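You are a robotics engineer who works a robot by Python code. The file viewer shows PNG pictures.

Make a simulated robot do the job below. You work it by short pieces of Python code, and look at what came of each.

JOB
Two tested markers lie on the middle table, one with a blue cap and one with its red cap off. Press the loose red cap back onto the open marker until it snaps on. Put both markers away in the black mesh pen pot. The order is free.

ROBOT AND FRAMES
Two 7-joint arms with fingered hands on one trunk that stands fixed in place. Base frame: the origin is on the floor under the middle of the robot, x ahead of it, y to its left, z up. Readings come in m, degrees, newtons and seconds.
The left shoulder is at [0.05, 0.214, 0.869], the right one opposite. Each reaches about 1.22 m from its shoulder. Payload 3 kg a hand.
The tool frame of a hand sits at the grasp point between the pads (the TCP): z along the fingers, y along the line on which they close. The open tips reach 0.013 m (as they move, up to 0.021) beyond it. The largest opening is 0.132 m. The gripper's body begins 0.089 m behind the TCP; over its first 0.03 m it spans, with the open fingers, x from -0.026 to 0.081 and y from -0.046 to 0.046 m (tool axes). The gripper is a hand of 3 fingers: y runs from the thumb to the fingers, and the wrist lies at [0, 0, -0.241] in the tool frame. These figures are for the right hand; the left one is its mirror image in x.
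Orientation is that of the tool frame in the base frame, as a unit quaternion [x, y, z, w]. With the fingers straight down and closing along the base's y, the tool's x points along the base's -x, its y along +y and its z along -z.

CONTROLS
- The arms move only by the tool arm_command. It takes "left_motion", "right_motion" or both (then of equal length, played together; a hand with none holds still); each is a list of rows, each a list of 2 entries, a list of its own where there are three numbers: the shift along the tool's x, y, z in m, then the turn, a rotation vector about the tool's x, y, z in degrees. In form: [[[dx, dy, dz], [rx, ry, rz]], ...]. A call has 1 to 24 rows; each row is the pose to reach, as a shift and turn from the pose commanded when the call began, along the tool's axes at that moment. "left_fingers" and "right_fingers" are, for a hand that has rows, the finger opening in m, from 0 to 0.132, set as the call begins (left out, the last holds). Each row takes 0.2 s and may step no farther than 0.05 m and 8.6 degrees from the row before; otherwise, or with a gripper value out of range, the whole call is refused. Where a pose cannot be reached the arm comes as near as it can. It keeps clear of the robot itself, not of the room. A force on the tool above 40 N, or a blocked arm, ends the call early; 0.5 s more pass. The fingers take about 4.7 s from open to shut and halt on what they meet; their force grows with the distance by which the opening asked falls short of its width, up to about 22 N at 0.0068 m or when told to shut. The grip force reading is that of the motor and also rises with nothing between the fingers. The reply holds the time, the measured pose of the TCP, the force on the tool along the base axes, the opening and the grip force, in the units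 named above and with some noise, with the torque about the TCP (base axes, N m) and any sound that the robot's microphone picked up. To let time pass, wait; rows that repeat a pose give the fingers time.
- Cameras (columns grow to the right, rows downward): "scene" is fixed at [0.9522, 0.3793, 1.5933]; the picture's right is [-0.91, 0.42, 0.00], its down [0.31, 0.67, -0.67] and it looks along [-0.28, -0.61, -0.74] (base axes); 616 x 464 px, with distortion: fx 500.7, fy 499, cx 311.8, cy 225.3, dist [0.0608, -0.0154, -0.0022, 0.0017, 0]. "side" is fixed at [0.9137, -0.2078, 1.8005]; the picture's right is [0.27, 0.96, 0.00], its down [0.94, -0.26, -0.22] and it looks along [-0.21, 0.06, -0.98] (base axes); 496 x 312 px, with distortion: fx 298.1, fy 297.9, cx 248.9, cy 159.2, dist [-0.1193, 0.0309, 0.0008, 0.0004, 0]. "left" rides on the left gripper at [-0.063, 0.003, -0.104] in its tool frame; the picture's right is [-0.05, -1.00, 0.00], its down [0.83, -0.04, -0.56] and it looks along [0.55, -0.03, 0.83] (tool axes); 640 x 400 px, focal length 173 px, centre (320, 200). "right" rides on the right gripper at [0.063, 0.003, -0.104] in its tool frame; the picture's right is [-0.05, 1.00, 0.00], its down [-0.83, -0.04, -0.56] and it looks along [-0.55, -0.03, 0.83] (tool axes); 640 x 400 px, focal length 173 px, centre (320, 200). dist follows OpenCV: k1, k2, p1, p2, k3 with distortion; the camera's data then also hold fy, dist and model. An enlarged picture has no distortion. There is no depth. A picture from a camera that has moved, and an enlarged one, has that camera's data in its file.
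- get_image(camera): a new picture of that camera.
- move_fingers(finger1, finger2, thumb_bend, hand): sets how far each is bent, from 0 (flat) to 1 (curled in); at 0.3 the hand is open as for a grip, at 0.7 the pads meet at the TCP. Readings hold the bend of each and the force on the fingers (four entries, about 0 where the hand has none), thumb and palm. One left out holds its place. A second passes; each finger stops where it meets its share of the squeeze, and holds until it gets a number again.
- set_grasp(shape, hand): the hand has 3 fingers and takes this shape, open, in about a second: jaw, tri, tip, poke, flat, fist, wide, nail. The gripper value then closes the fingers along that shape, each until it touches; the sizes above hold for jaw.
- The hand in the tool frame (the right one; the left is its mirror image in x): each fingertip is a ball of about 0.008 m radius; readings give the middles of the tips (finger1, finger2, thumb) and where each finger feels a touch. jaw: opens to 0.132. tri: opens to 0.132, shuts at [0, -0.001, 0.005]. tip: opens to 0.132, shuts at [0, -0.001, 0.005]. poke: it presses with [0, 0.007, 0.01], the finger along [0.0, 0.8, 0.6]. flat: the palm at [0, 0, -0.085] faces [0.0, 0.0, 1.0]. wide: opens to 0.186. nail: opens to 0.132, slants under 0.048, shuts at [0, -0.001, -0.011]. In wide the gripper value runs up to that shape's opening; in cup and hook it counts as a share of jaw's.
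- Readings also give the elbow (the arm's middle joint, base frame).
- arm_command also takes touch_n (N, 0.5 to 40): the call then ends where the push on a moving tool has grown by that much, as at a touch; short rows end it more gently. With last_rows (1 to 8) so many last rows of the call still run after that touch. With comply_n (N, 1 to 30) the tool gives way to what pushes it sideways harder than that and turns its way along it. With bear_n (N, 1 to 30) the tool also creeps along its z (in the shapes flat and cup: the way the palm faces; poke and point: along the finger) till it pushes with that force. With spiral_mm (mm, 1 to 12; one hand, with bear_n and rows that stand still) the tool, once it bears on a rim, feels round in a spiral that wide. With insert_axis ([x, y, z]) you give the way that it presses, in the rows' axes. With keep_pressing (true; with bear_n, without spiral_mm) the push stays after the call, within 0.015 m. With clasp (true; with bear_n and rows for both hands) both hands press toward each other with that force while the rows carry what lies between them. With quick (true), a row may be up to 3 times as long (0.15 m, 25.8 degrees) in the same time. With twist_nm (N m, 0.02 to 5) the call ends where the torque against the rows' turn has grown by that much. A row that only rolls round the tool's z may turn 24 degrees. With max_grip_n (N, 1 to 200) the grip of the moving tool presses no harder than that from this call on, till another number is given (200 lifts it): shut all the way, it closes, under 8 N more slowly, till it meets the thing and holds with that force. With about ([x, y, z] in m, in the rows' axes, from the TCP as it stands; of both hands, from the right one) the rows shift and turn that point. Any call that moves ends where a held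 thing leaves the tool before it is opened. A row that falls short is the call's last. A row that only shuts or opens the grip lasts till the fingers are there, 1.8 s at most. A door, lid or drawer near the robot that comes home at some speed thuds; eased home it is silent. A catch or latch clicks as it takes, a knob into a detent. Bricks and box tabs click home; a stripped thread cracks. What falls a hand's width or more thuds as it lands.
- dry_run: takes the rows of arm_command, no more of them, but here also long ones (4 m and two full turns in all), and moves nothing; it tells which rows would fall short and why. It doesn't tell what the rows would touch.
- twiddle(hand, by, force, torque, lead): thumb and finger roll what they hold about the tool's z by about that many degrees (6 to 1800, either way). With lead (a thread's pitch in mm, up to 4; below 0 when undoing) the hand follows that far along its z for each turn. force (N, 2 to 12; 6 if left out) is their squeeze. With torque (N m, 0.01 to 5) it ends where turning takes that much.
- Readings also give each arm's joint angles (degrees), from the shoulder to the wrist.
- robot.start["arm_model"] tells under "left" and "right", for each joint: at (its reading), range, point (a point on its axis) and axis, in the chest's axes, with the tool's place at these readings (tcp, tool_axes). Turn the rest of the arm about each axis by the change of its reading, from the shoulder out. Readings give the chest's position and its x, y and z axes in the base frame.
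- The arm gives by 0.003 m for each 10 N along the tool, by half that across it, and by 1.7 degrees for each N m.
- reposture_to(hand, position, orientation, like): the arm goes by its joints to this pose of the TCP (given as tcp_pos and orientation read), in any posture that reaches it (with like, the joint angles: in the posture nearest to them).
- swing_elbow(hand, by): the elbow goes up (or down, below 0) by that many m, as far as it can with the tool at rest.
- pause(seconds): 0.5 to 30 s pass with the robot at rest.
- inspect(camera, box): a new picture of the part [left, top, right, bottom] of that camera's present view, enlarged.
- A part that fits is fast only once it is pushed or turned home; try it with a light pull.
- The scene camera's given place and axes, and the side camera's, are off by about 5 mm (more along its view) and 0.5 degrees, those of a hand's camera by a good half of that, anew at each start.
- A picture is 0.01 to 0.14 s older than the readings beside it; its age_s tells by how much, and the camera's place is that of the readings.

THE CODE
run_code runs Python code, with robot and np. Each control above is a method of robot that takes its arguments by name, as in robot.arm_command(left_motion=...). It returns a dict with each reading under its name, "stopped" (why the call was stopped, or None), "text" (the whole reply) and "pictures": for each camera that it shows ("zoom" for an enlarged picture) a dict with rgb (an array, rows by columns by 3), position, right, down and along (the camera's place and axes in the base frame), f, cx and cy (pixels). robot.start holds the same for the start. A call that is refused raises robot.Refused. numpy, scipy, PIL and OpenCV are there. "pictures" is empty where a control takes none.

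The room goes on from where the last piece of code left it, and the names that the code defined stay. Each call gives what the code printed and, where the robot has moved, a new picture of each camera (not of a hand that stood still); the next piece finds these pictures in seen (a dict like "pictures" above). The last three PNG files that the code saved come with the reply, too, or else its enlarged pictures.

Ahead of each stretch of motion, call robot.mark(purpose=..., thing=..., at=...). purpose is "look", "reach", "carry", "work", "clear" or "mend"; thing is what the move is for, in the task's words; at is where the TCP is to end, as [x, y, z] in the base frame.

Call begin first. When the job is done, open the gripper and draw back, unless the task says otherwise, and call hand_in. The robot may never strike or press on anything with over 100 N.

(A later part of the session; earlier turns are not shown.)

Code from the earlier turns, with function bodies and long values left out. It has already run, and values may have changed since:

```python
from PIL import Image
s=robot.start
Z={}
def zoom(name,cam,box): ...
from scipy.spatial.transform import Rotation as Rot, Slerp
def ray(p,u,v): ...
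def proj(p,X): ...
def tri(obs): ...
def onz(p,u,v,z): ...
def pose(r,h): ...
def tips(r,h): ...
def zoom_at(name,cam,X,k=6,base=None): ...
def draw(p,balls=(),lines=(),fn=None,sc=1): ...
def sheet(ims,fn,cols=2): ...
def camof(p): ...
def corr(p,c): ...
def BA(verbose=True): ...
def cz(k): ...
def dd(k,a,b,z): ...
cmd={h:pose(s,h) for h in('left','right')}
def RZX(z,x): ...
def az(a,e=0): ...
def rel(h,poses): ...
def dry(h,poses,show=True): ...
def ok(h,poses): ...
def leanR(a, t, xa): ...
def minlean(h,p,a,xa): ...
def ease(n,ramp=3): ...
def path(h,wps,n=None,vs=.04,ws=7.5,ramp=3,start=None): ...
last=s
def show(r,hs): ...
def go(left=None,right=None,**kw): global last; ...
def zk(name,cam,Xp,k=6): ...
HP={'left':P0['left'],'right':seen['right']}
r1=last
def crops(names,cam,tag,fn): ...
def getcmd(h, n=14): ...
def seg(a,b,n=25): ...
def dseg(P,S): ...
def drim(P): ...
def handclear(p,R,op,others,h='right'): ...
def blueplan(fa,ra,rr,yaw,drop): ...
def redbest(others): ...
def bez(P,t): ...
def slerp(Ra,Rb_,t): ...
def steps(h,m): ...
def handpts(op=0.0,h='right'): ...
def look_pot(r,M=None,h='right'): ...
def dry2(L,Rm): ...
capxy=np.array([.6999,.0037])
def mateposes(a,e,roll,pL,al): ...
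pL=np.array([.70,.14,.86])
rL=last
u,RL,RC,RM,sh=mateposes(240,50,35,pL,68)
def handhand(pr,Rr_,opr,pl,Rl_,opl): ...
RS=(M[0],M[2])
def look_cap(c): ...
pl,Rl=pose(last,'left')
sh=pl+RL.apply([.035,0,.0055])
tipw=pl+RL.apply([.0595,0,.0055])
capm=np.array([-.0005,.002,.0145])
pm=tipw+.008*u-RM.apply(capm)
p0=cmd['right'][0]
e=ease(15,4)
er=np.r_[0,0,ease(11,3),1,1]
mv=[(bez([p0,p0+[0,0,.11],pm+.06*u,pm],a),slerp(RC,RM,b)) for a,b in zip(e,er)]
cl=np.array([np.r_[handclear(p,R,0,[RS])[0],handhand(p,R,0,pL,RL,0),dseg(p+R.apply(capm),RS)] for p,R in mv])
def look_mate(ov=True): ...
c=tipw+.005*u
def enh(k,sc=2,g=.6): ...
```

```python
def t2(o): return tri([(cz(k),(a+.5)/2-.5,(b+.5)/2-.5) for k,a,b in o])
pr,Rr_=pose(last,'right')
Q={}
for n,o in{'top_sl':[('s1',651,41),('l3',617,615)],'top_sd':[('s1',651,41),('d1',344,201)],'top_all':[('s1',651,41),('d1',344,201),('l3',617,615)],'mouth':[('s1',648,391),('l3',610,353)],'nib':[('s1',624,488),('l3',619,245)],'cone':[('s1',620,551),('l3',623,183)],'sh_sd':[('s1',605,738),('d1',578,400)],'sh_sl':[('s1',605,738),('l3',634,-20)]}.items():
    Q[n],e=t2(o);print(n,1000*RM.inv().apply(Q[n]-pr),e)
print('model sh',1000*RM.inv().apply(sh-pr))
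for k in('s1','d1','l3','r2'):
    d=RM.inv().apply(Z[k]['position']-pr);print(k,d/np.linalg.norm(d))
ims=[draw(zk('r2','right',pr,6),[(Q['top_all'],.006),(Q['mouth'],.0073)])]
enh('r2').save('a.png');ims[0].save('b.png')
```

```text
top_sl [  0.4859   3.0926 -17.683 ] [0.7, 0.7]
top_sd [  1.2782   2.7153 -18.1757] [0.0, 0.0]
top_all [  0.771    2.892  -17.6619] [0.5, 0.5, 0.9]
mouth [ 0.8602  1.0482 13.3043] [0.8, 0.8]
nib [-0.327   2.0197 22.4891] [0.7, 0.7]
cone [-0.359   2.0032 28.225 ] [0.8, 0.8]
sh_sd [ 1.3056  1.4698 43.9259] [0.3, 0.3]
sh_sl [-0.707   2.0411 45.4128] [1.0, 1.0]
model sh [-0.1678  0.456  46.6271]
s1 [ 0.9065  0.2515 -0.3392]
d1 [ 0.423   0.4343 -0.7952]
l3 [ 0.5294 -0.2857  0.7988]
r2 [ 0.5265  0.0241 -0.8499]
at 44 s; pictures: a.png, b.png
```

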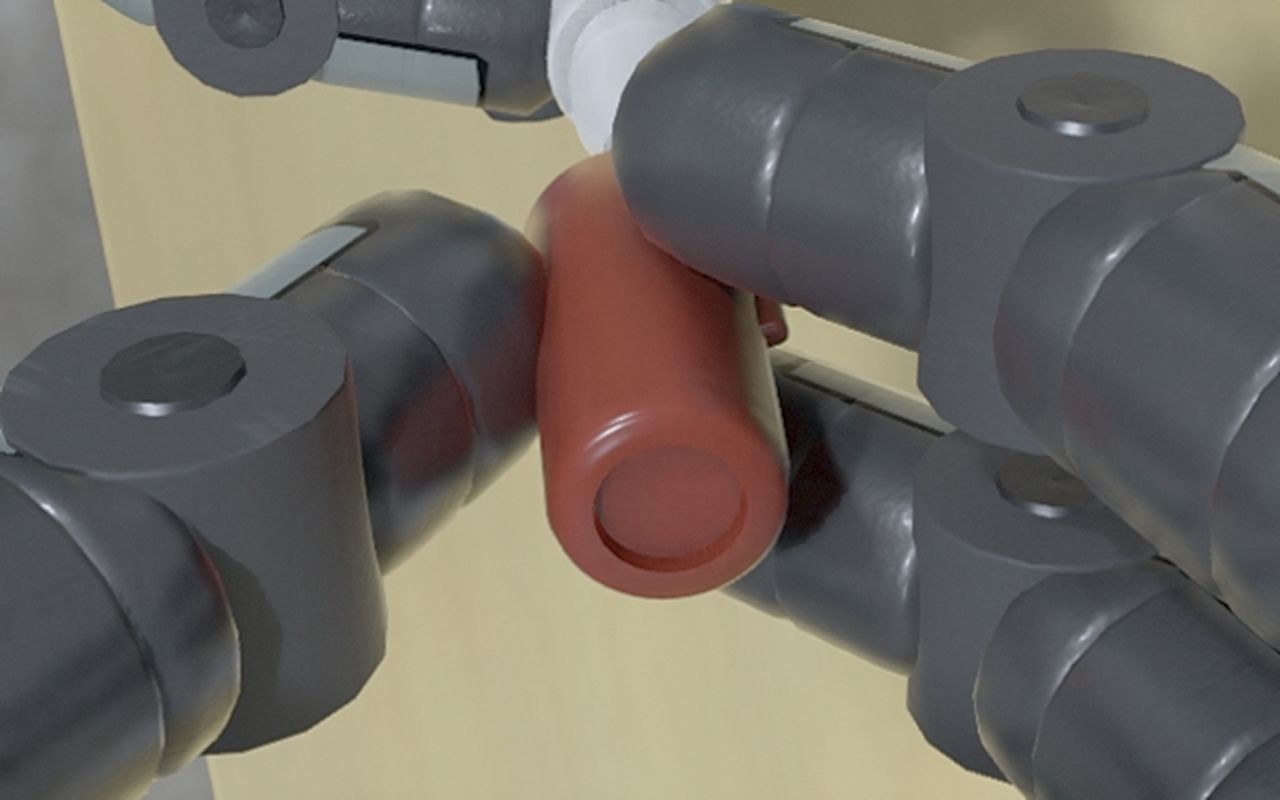

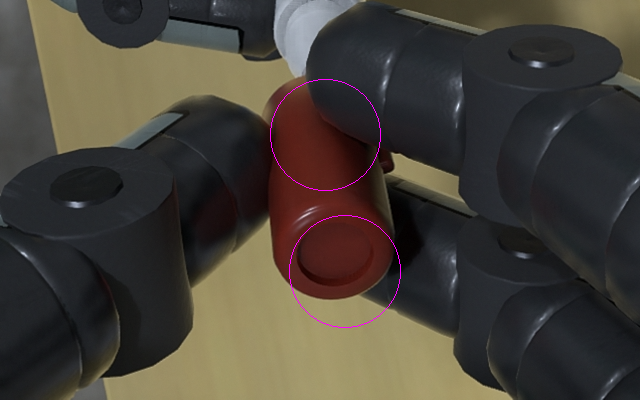

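```python
def align(mouth,top,axis_pt,adv,n,nfix):
    # mouth, top, axis_pt in base frame; returns rows that put the cap on the axis and advance it
    p0,R0=cmd['right'];d=(mouth-top)/np.linalg.norm(mouth-top)
    rv=np.cross(d,-u);lat=(axis_pt-mouth);lat-=u*(lat@u)
    out=[]
    for i,a in enumerate(ease(n,2)):
        f=min(1,(i+1)/nfix);dR=Rot.from_rotvec(rv*f)
        out.append((mouth+lat*f-u*adv*a+dR.apply(p0-mouth),dR*R0))
    return out
mv=align(Q['mouth'],Q['top_sl'],Q['cone'],.0175,6,3)
robot.mark(purpose='work',thing='loose red cap',at=(mv[-1][0]-.0145*u).tolist())
r=go(right=mv,touch_n=3)
def views(c):
    HP['right']=robot.get_image(camera='right')['pictures']['right'];HP['left']=robot.get_image(camera='left')['pictures']['left']
    zk('s1','scene',c,9);zk('d1','side',c,14);zk('l3','left',c,7);zk('r2','right',c,6)
    enh('s1').save('a.png');enh('l3').save('b.png');sheet([enh('d1',1),enh('r2',1)],'c.png')
if not r['stopped']:
    r=go(right=[cmd['right']]*3,right_fingers=0.0,max_grip_n=15)
views(tipw-.005*u)
```

```text
t 45.6 stopped: None
  right_tcp_pos: [0.6785, 0.1006, 0.9057]
  right_orientation: [0.786, 0.515, 0.319, -0.123]
  right_contact_force: [0.4, -0.4, -0.4]
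  right_wrist_torque: [0.01, 0.0, -0.02]
  right_opening: 0.004
  right_gripper_force: 7.0
  right_shape: jaw
  right_bend: [0.7, 0.7, 0.68]
  right_finger forces: [3.0, 3.3, 0.0, 0.0, 6.2, 0.1]
  right_fingertips: [[0.012, 0.0086, 0.0052], [-0.0119, 0.0086, 0.0054], [0.0008, -0.0109, 0.0035]]
  right_touch: [[0.0061, 0.0063, 0.0046], [-0.0065, 0.0051, 0.0052], [-0.0006, -0.005, 0.0038]]
  right_joint angles: [-40.6, 9.1, 29.6, 23.3, 137.0, -7.5, -126.8]
  right_elbow: [0.4211, -0.1975, 1.255]
  right joints allow a turn about the tool's z of: [310.0, -50.0]
t 46.3 stopped: None
  right_tcp_pos: [0.6786, 0.1005, 0.9058]
  right_orientation: [0.786, 0.515, 0.319, -0.122]
  right_contact_force: [-0.3, -0.3, 0.3]
  right_mean force: [0.24, -0.09, 0.1]
  right_wrist_torque: [0.01, 0.02, 0.0]
  right_opening: 0.0048
  right_gripper_force: 14.1
  right_shape: jaw
  right_bend: [0.72, 0.7, 0.68]
  right_finger forces: [6.9, 10.2, 0.0, 0.0, 11.7, 0.1]
  right_fingertips: [[0.0121, 0.0052, 0.0031], [-0.0117, 0.0085, 0.0048], [0.0001, -0.0099, 0.0025]]
  right_touch: [[0.0054, 0.0041, 0.004], [-0.0064, 0.0047, 0.0051], [-0.001, -0.0041, 0.0034]]
  right_joint angles: [-40.5, 9.2, 29.6, 23.3, 137.1, -7.5, -126.8]
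  right_elbow: [0.4211, -0.1975, 1.255]
  right joints allow a turn about the tool's z of: [310.0, -50.0]
at 46 s; pictures: scene, right, side, a.png, b.png, c.png
```

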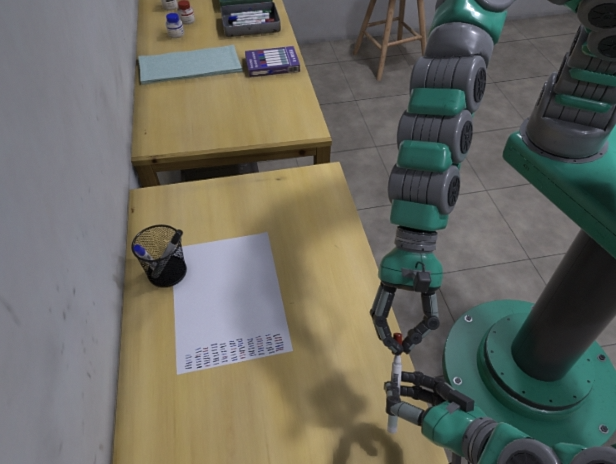

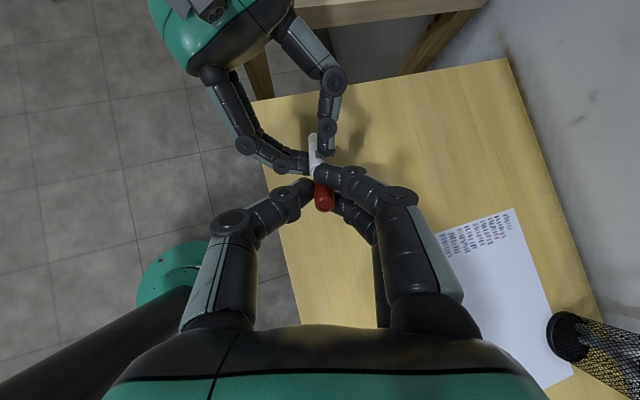

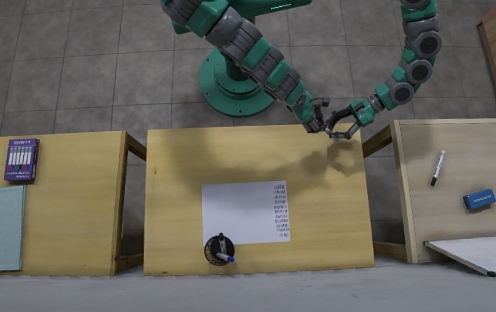

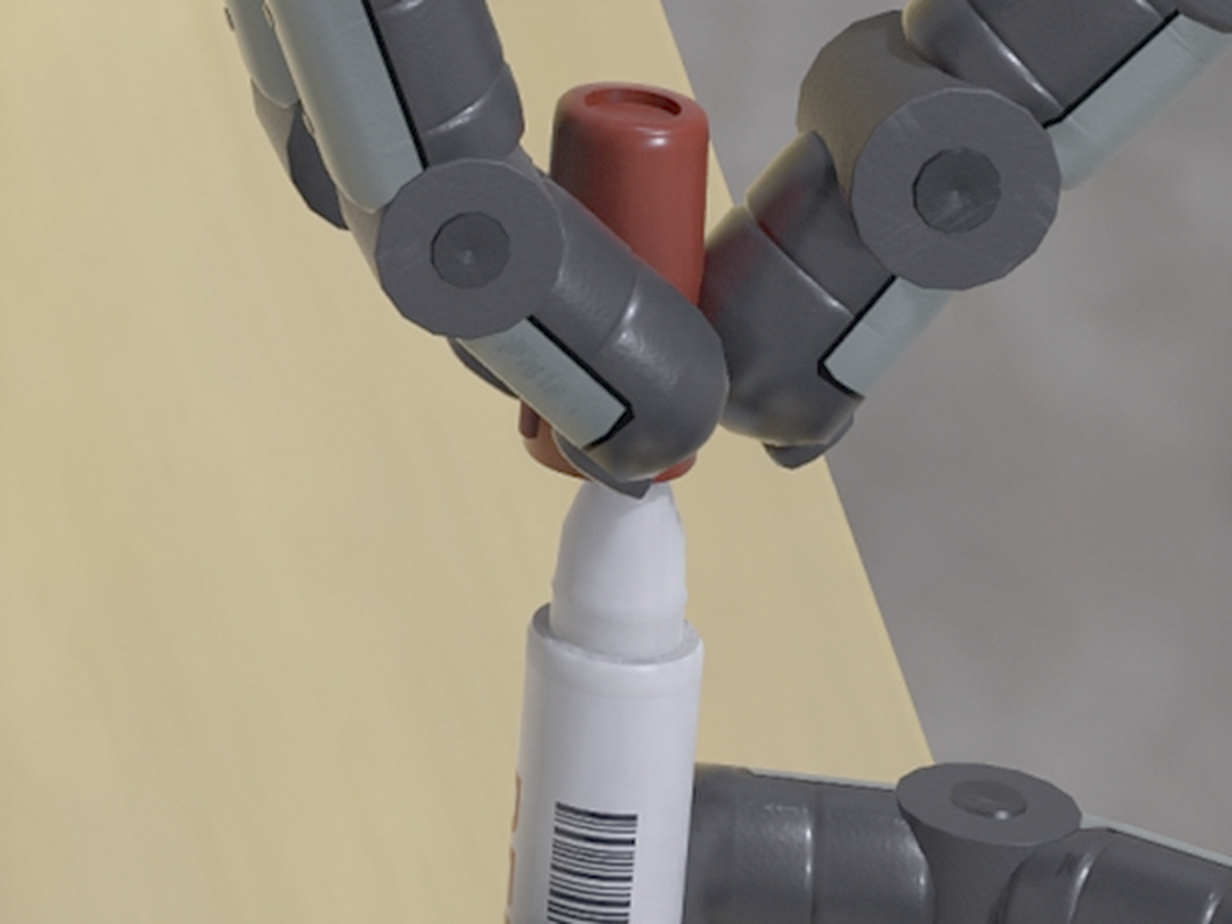

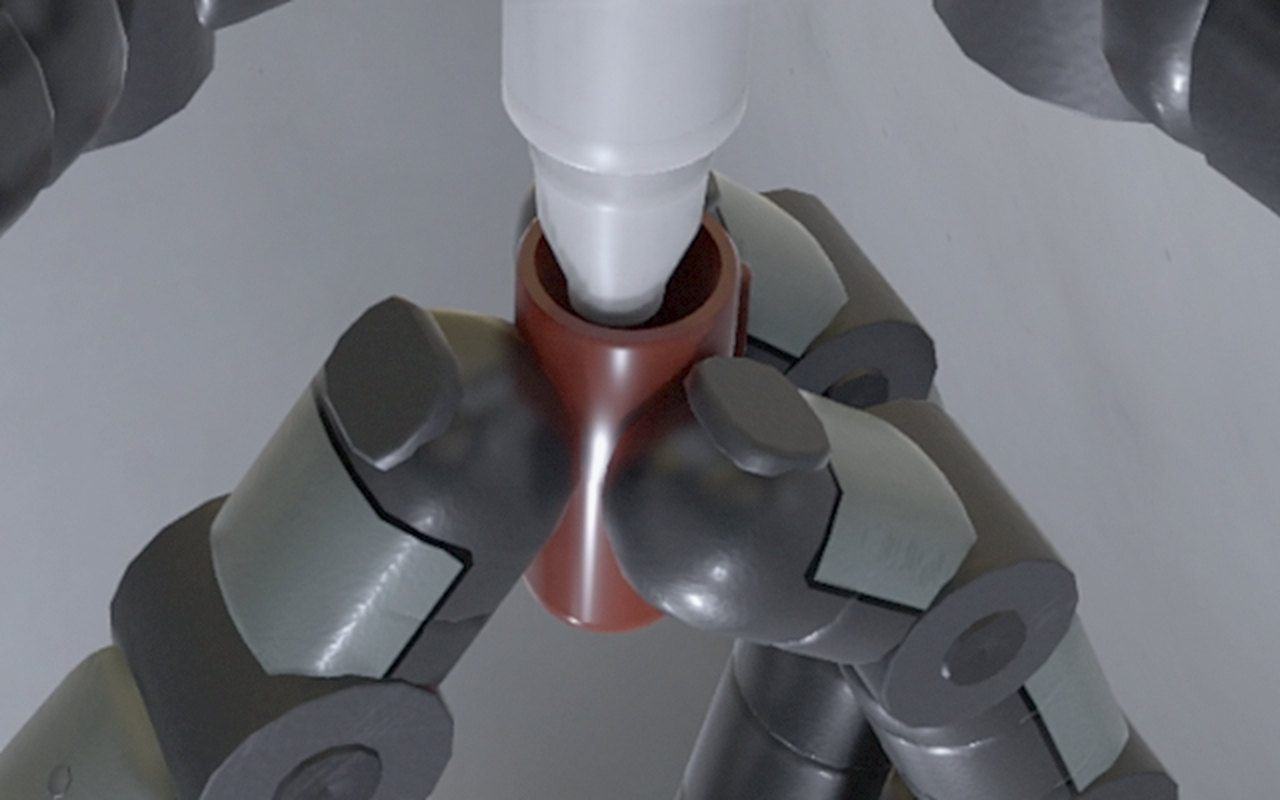

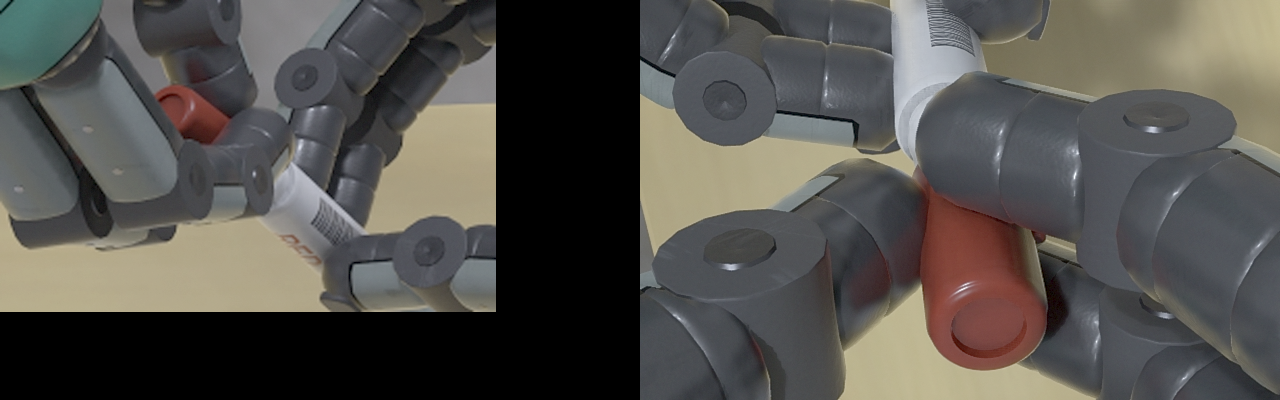

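```python
pr,Rr_=pose(last,'right')
for n,o in{'top':[('s1',633,103),('l3',600,553)],'mouth':[('s1',610,449),('l3',628,264)],'cone':[('s1',630,446),('l3',615,291)],'sh':[('s1',615,632),('l3',625,86)]}.items():
    Q[n],e=t2(o);print(n,1000*RM.inv().apply(Q[n]-pr),e)
gap=(Q['mouth']-Q['sh'])@u;print('gap',gap)
mv=align(Q['mouth'],Q['top'],Q['cone'],gap-.002,9,2)
r=go(right=mv,touch_n=4)
show(r,['left'])
views(tipw-.010*u)
```

```text
top [ -3.0256   4.452  -18.9357] [0.7, 0.7]
mouth [-1.5221  4.5265 11.6343] [0.8, 0.8]
cone [-0.3666  3.0855 10.8152] [0.8, 0.8]
sh [-0.8047  3.1027 27.9505] [1.0, 1.0]
gap 0.016316183420305604
t 48.5 stopped: None
  right_tcp_pos: [0.6824, 0.1094, 0.8973]
  right_orientation: [0.792, 0.52, 0.301, -0.111]
  right_contact_force: [1.0, -0.6, -0.3]
  right_wrist_torque: [-0.02, -0.02, 0.0]
  right_opening: 0.0036
  right_gripper_force: 11.3
  right_shape: jaw
  right_bend: [0.71, 0.7, 0.68]
  right_finger forces: [5.8, 9.6, 0.0, 0.1, 8.8, 0.1]
  right_fingertips: [[0.0123, 0.0059, 0.0038], [-0.0127, 0.0086, 0.0043], [0.0001, -0.0099, 0.0025]]
  right_touch: [[0.0061, 0.0056, 0.0046], [-0.0064, 0.0053, 0.0046], [-0.0013, -0.0038, 0.0039]]
  right_joint angles: [-43.5, 9.8, 29.1, 22.3, 137.8, -8.4, -125.8]
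  right_elbow: [0.4254, -0.1753, 1.2526]
  right joints allow a turn about the tool's z of: [310.0, -50.0]
t 48.5 stopped: None
  left_tcp_pos: [0.6997, 0.14, 0.8596]
  left_orientation: [-0.542, 0.684, -0.437, -0.215]
  left_contact_force: [-0.8, -0.1, -0.1]
  left_wrist_torque: [-0.04, 0.0, -0.02]
  left_opening: 0.0128
  left_gripper_force: 21.9
  left_shape: jaw
  left_bend: [0.68, 0.68, 0.66]
  left_finger forces: [8.8, 9.6, 0.1, 0.1, 18.4, 0.0]
  left_fingertips: [[-0.0123, 0.0122, 0.0041], [0.0128, 0.0117, 0.0037], [-0.0001, -0.0126, 0.0029]]
  left_touch: [[-0.0126, 0.0073, 0.0057], [0.012, 0.0066, 0.0049], [0.0001, -0.0084, 0.0054]]
  left_joint angles: [-9.0, 17.0, 26.1, 17.9, 26.3, 23.1, 121.8]
  left_elbow: [0.4622, 0.3869, 1.1744]
  right joints allow a turn about the tool's z of: [310.0, -50.0]
at 49 s; pictures: scene, right, side, a.png, b.png, c.png
```

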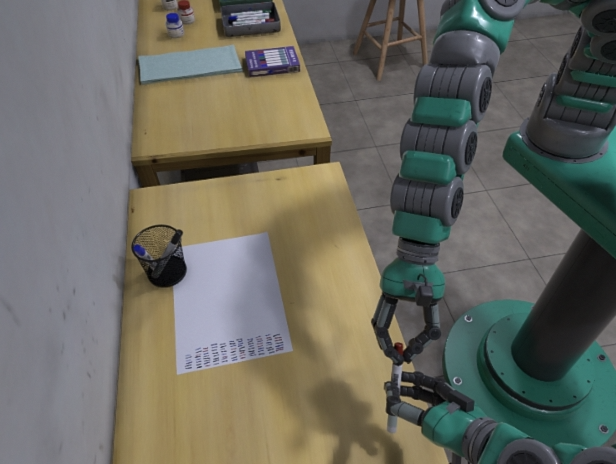

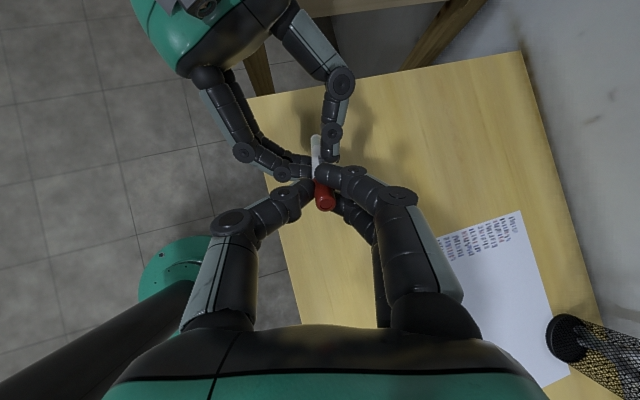

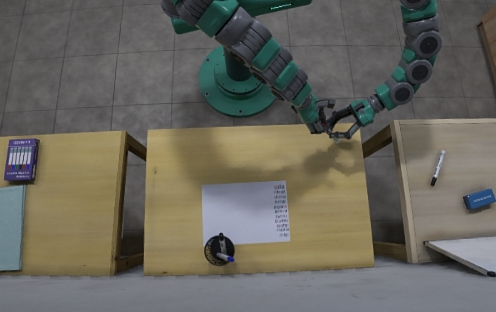

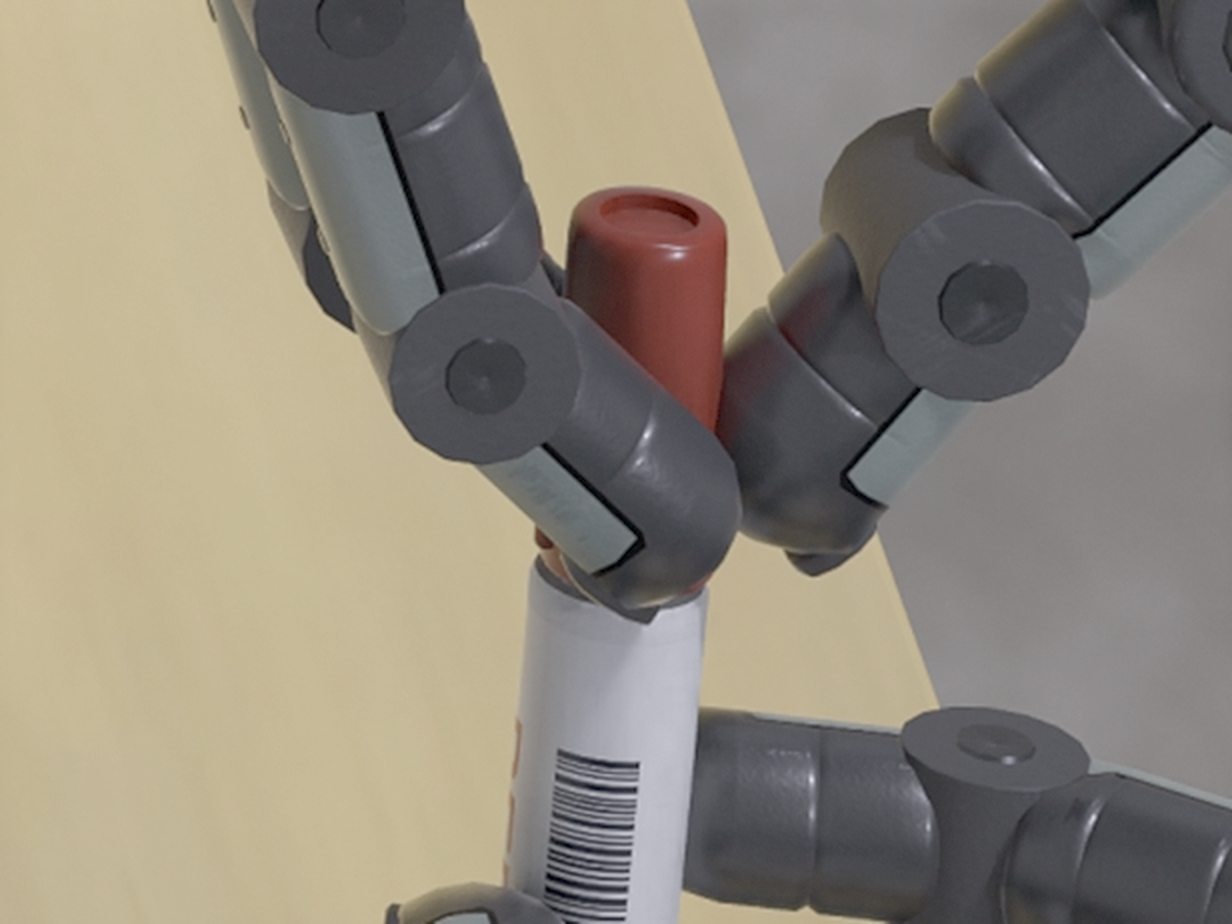

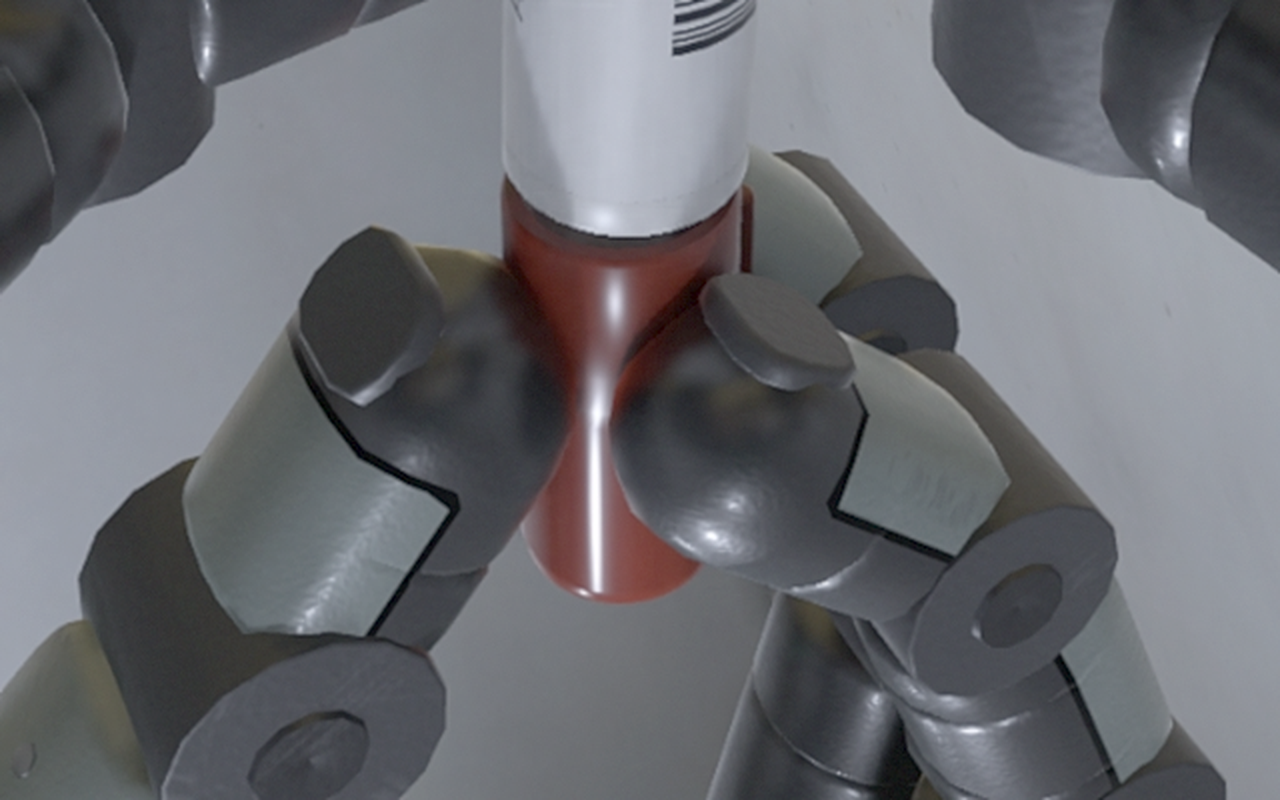

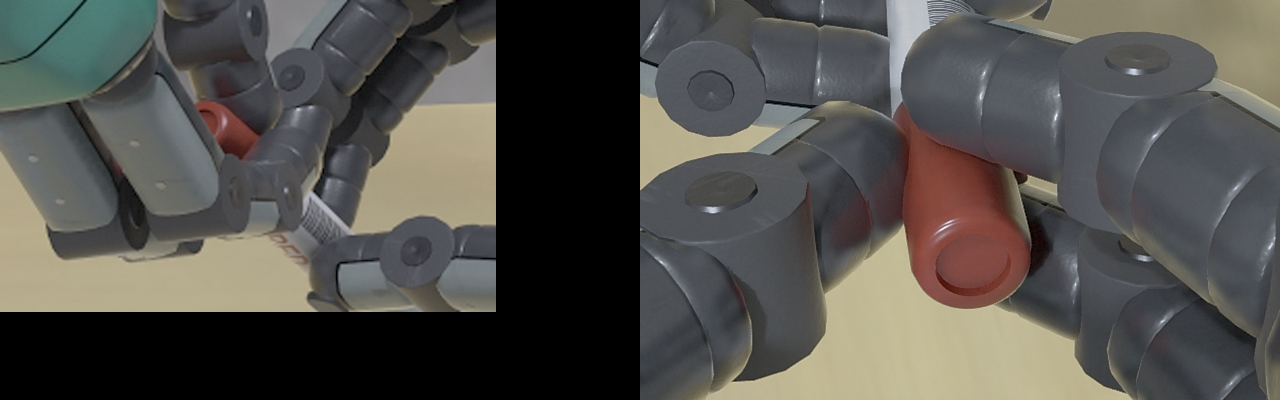

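```python
p0,R0=cmd['right'];pn=p0.copy();Rn=R0
r=go(right=[(p0-u*.001*(i+1),R0) for i in range(10)],touch_n=16)
show(r,['left'])
print('axial',np.array(r['right_contact_force'])@u,np.array(r['left_contact_force'])@u,'adv',(pn-pose(r,'right')[0])@u)
views(tipw-.014*u)
```

```text
t 50.8 stopped: None
  right_tcp_pos: [0.6869, 0.1126, 0.8915]
  right_orientation: [0.792, 0.519, 0.301, -0.111]
  right_contact_force: [-4.5, -6.4, 9.5]
  right_wrist_torque: [-0.03, -0.01, -0.02]
  right_opening: 0.0037
  right_gripper_force: 15.1
  right_shape: jaw
  right_bend: [0.71, 0.7, 0.68]
  right_finger forces: [7.4, 13.5, 0.0, 0.0, 15.5, 0.1]
  right_fingertips: [[0.012, 0.0059, 0.0039], [-0.0127, 0.0071, 0.0044], [0.0001, -0.0099, 0.0025]]
  right_touch: [[0.0058, 0.0041, 0.0028], [-0.007, 0.005, 0.004], [-0.0003, -0.0037, 0.0037]]
  right_joint angles: [-44.7, 10.0, 29.6, 21.9, 137.8, -8.4, -126.4]
  right_elbow: [0.4309, -0.1701, 1.2504]
  right joints allow a turn about the tool's z of: [310.0, -50.0]
  heard: snap
t 50.8 stopped: None
  left_tcp_pos: [0.7012, 0.1422, 0.8585]
  left_orientation: [-0.545, 0.683, -0.437, -0.214]
  left_contact_force: [5.4, 6.6, -9.2]
  left_wrist_torque: [0.02, 0.03, 0.04]
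  left_opening: 0.0128
  left_gripper_force: 22.4
  left_shape: jaw
  left_bend: [0.68, 0.68, 0.66]
  left_finger forces: [8.9, 8.6, 0.1, 0.0, 19.4, 0.1]
  left_fingertips: [[-0.0124, 0.0128, 0.005], [0.0128, 0.0117, 0.0037], [-0.0003, -0.0144, 0.0029]]
  left_touch: [[-0.0123, 0.0069, 0.005], [0.0113, 0.0065, 0.0048], [0.0002, -0.0086, 0.0048]]
  left_joint angles: [-9.0, 17.1, 26.1, 17.8, 26.3, 23.0, 121.9]
  left_elbow: [0.461, 0.3863, 1.1761]
  right joints allow a turn about the tool's z of: [310.0, -50.0]
  heard: snap
axial 12.286384886474089 -12.457160057742621 adv 0.006176534534721665
at 51 s; pictures: scene, right, side, a.png, b.png, c.png
```

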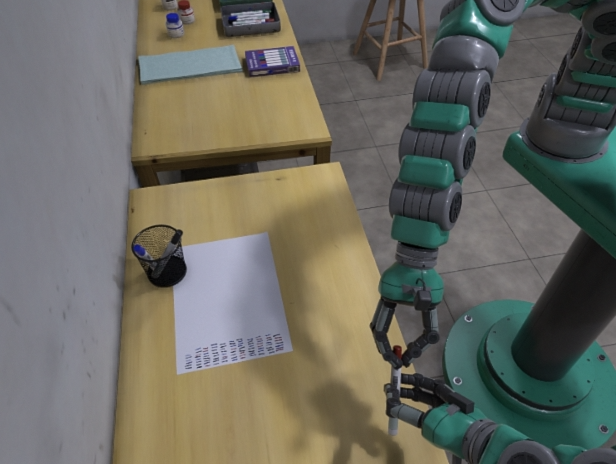

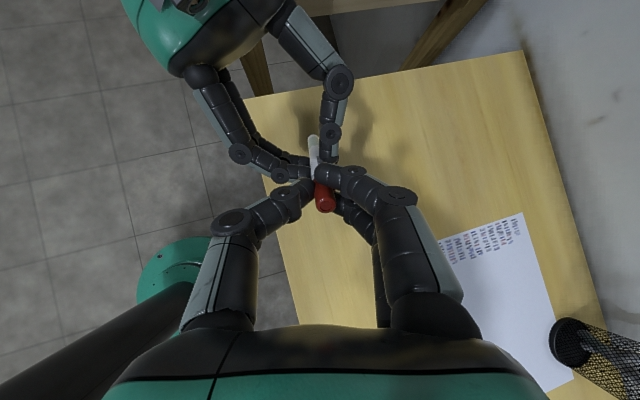

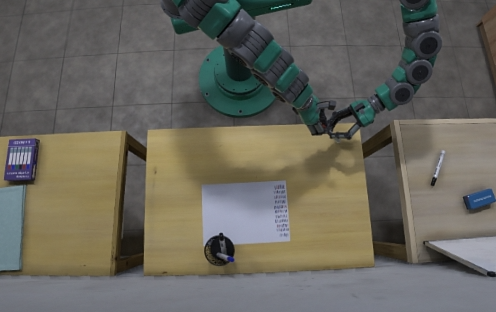

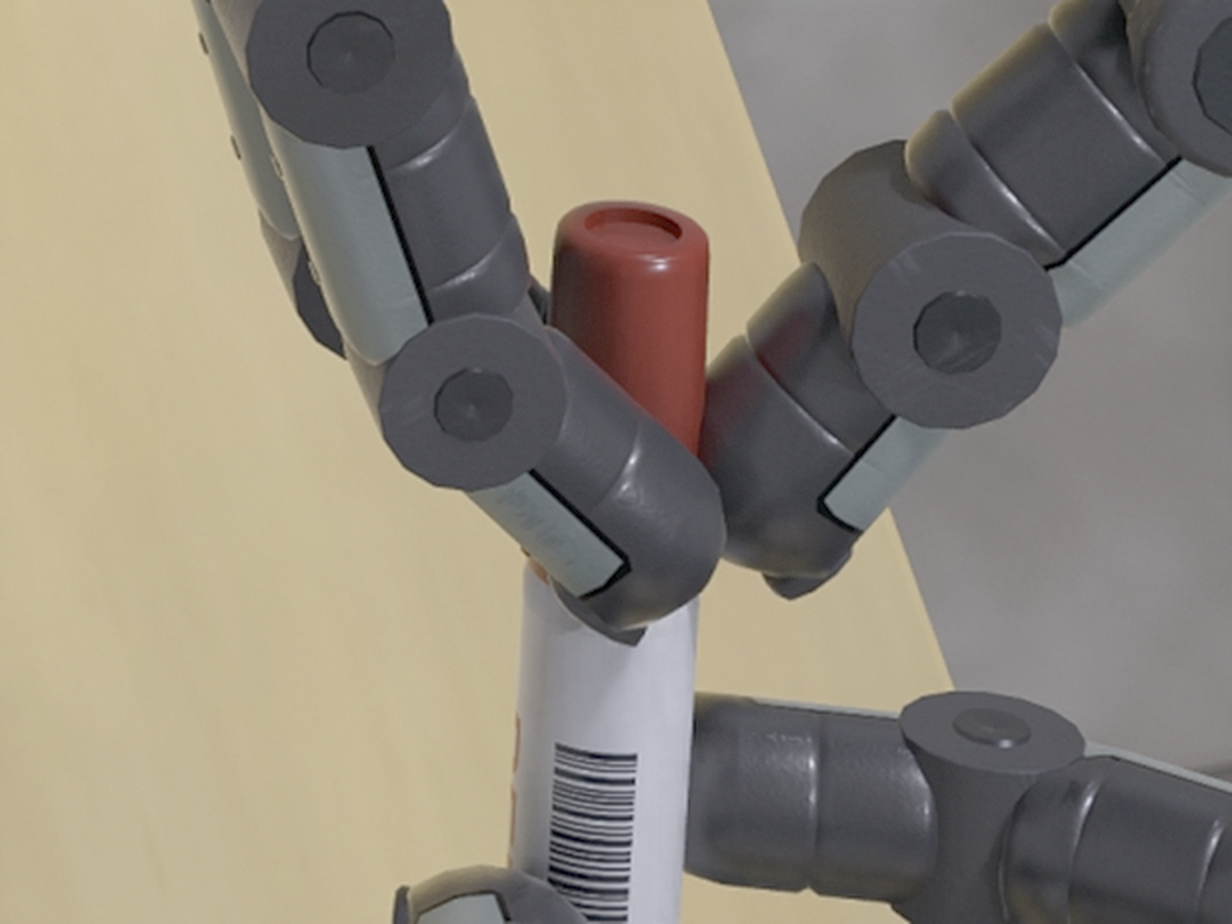

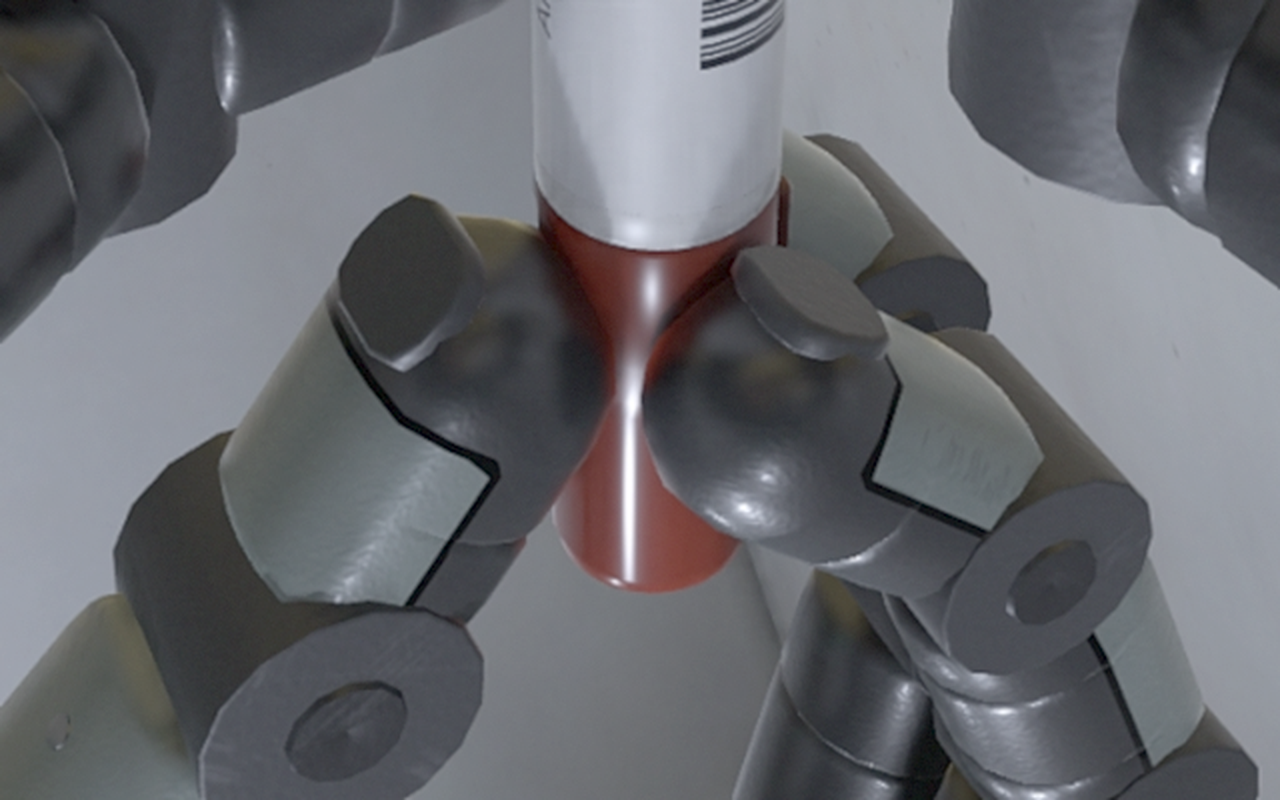

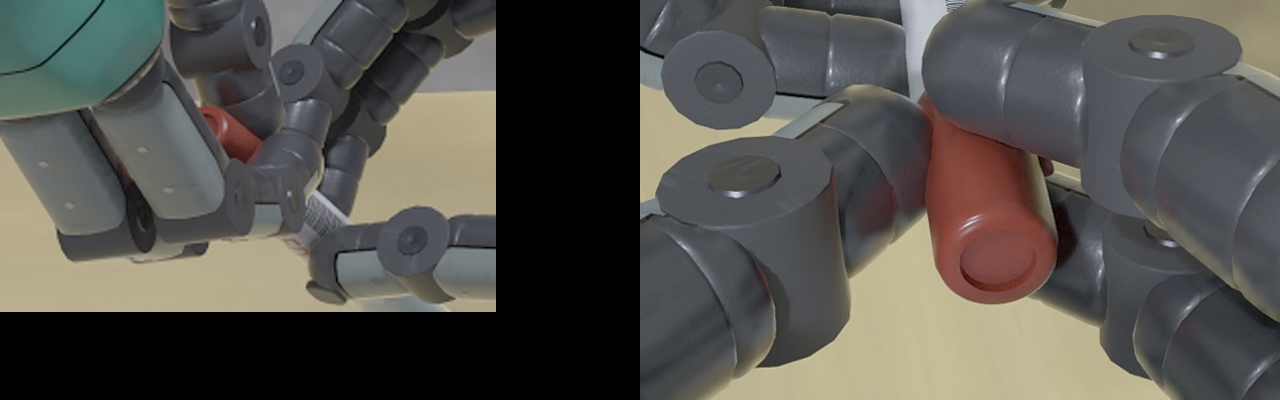

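```python
p0,R0=cmd['right']
robot.mark(purpose='work',thing='red cap',at=(p0+u*.0075).tolist())
r=go(right=[(p0+u*d,R0) for d in(.002,.0045,.0065,.0075)])
show(r,['left'])
print('axial',np.array(r['right_contact_force'])@u,np.array(r['left_contact_force'])@u,'adv',(pn-pose(r,'right')[0])@u)
views(tipw-.014*u)
```

```text
t 51.8 stopped: None
  right_tcp_pos: [0.683, 0.1098, 0.8944]
  right_orientation: [0.792, 0.52, 0.301, -0.111]
  right_contact_force: [-1.0, -2.3, 2.1]
  right_wrist_torque: [-0.04, -0.02, -0.04]
  right_opening: 0.0036
  right_gripper_force: 15.1
  right_shape: jaw
  right_bend: [0.71, 0.7, 0.68]
  right_finger forces: [7.0, 12.8, 0.0, 0.1, 13.3, 0.0]
  right_fingertips: [[0.012, 0.0059, 0.0039], [-0.0127, 0.0071, 0.0044], [0.0001, -0.0099, 0.0025]]
  right_touch: [[0.0059, 0.0051, 0.0039], [-0.0072, 0.0053, 0.0052], [-0.0018, -0.0042, 0.0041]]
  right_joint angles: [-44.2, 9.8, 29.5, 22.1, 137.3, -8.4, -125.9]
  right_elbow: [0.4247, -0.1747, 1.2518]
  right joints allow a turn about the tool's z of: [310.0, -50.0]
t 51.8 stopped: None
  left_tcp_pos: [0.7, 0.1404, 0.8597]
  left_orientation: [-0.543, 0.684, -0.437, -0.215]
  left_contact_force: [1.1, 2.7, -2.3]
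  left_wrist_torque: [0.0, -0.01, -0.03]
  left_opening: 0.0127
  left_gripper_force: 22.2
  left_shape: jaw
  left_bend: [0.68, 0.68, 0.66]
  left_finger forces: [8.6, 9.5, 0.0, 0.0, 18.8, 0.0]
  left_fingertips: [[-0.0124, 0.0128, 0.005], [0.0128, 0.0117, 0.0037], [-0.0003, -0.0144, 0.0029]]
  left_touch: [[-0.0117, 0.0061, 0.0047], [0.0115, 0.0072, 0.004], [0.0004, -0.0082, 0.0054]]
  left_joint angles: [-9.0, 17.1, 26.1, 17.9, 26.4, 23.0, 121.9]
  left_elbow: [0.461, 0.3863, 1.1761]
  right joints allow a turn about the tool's z of: [310.0, -50.0]
axial 3.210429053613888 -3.6184454824125782 adv 0.001142892692953917
at 52 s; pictures: scene, right, side, a.png, b.png, c.png
```

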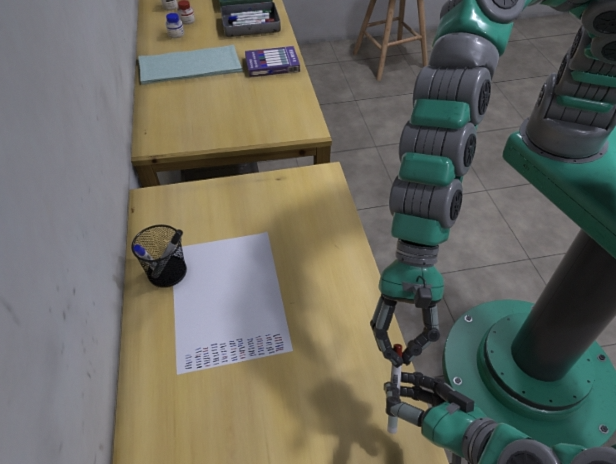

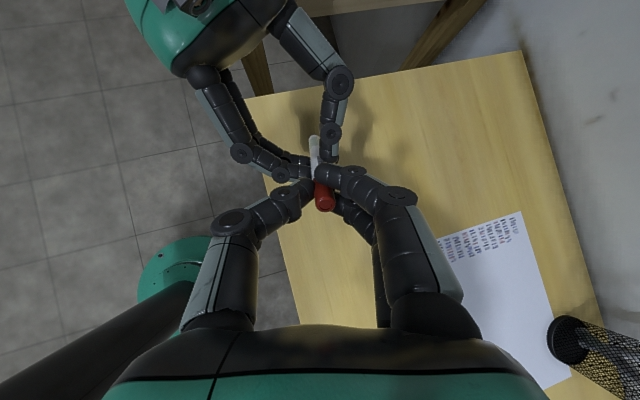

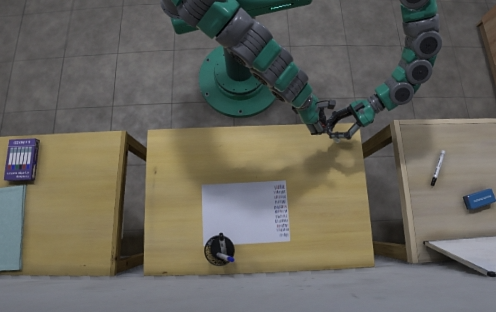

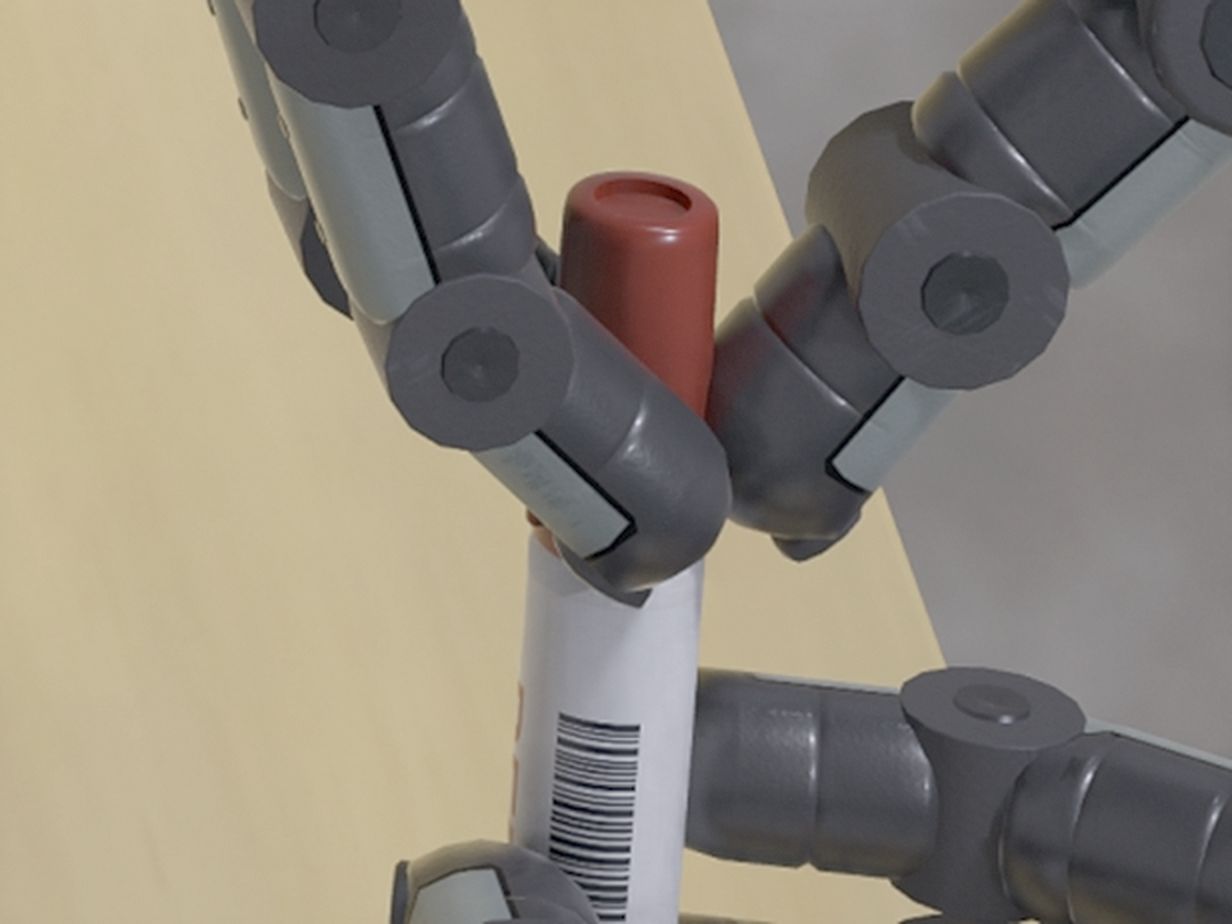

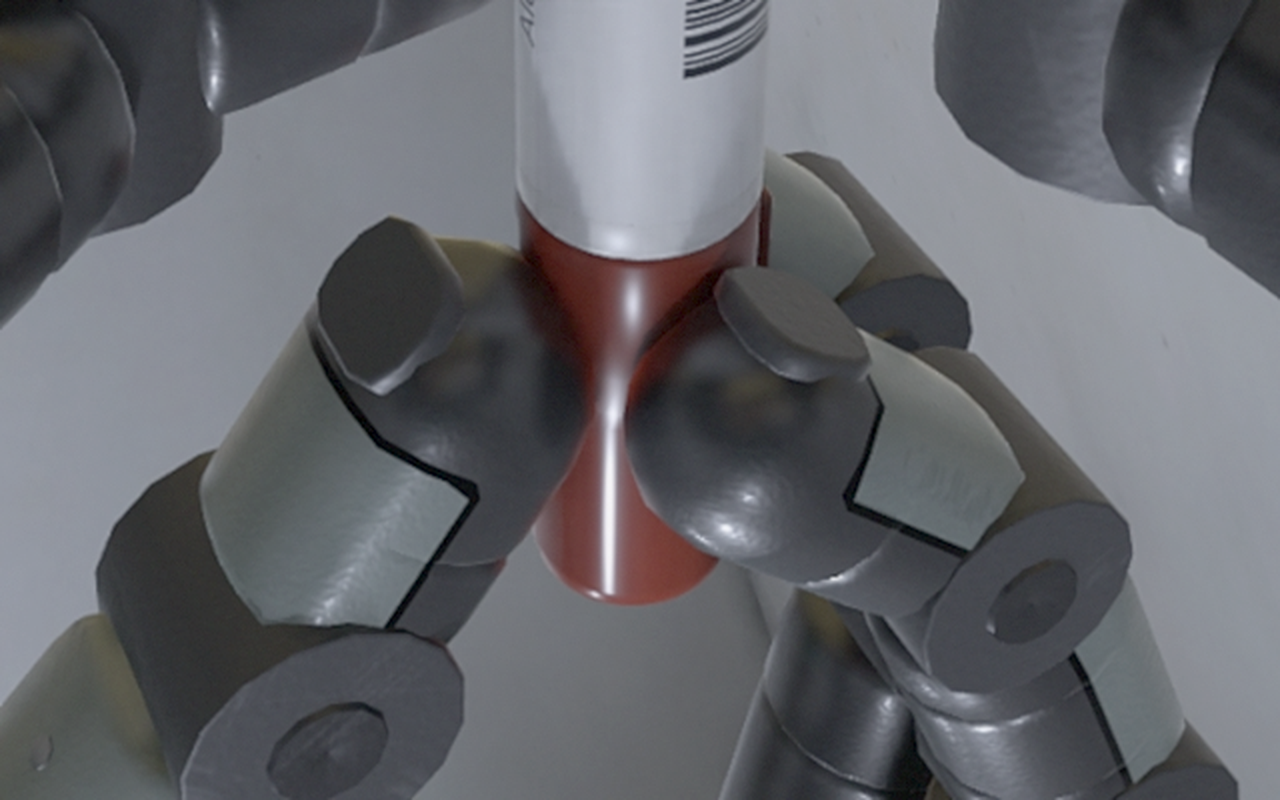

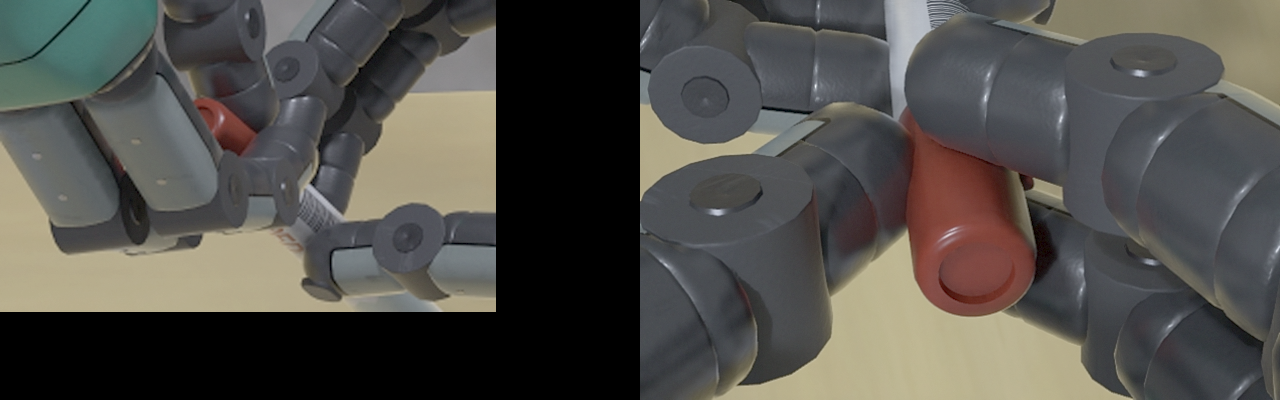

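```python
p0,R0=cmd['right']
robot.mark(purpose='work',thing='red cap',at=(p0+u*.005).tolist())
r=go(right=[(p0+u*d,R0) for d in(.002,.004,.005)])
print('axial',np.array(r['right_contact_force'])@u,np.array(r['left_contact_force'])@u,r['left_contact_force'])
views(tipw-.014*u)
def FK(q,full=False):
    q=np.radians(q);L=.07572
    def rot(ax,a):
        c,s_=np.cos(a),np.sin(a)
        return np.array({'x':[[1,0,0],[0,c,-s_],[0,s_,c]],'y':[[c,0,s_],[0,1,0],[-s_,0,c]],'z':[[c,-s_,0],[s_,c,0],[0,0,1]]}[ax])
    p=np.array([.05,-.2136,.9532]);R=rot('z',-q[0]);P=[p]
    for ax,a,l in[('y',q[1],L)]*3+[('x',q[2],L)]*2+[('y',q[3],L)]*4+[('z',q[4],.0655)]+[('y',q[5],L)]*2+[('y',q[5],.2413)]:
        R=R@rot(ax,a);p=p+R[:,2]*l;P.append(p)
    R=R@rot('z',q[6]+np.pi/2)
    return (p,Rot.from_matrix(R),np.array(P)) if full else (p,Rot.from_matrix(R))
for rr in(s,r1,rL,last):
    p,R=FK(rr['right_joint angles']);print(p-rr['right_tcp_pos'],np.degrees((R.inv()*pose(rr,'right')[1]).as_rotvec()))
```

```text
t 52.8 stopped: None
  right_tcp_pos: [0.681, 0.1081, 0.8963]
  right_orientation: [0.792, 0.52, 0.301, -0.111]
  right_contact_force: [1.5, 2.2, -2.5]
  right_wrist_torque: [0.04, -0.03, 0.0]
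  right_opening: 0.0032
  right_gripper_force: 15.2
  right_shape: jaw
  right_bend: [0.71, 0.7, 0.69]
  right_finger forces: [6.3, 10.6, 0.0, 0.1, 9.3, 0.1]
  right_fingertips: [[0.0125, 0.0065, 0.004], [-0.0121, 0.0088, 0.0052], [0.0001, -0.0099, 0.0025]]
  right_touch: [[0.0057, 0.0043, 0.0049], [-0.0073, 0.0066, 0.0055], [-0.0004, -0.0025, 0.0038]]
  right_joint angles: [-43.6, 9.7, 29.4, 22.3, 137.0, -8.4, -125.6]
  right_elbow: [0.4278, -0.1795, 1.2514]
  right joints allow a turn about the tool's z of: [310.0, -50.0]
axial -3.6218766933604725 4.026677275208052 [-2.0, -1.4, 3.4]
[ 0.0008  0.0006 -0.0022] [-0.0197 -0.1919  0.0322]
[-0.0021  0.0001 -0.002 ] [ 0.0529 -0.1458 -0.0165]
[-0.0008  0.0007 -0.0023] [-0.1124  0.1471 -0.0483]
[ 0.0007  0.0002 -0.0012] [-0.0217  0.0037 -0.0056]
at 53 s; pictures: scene, side, a.png, b.png, c.png
```

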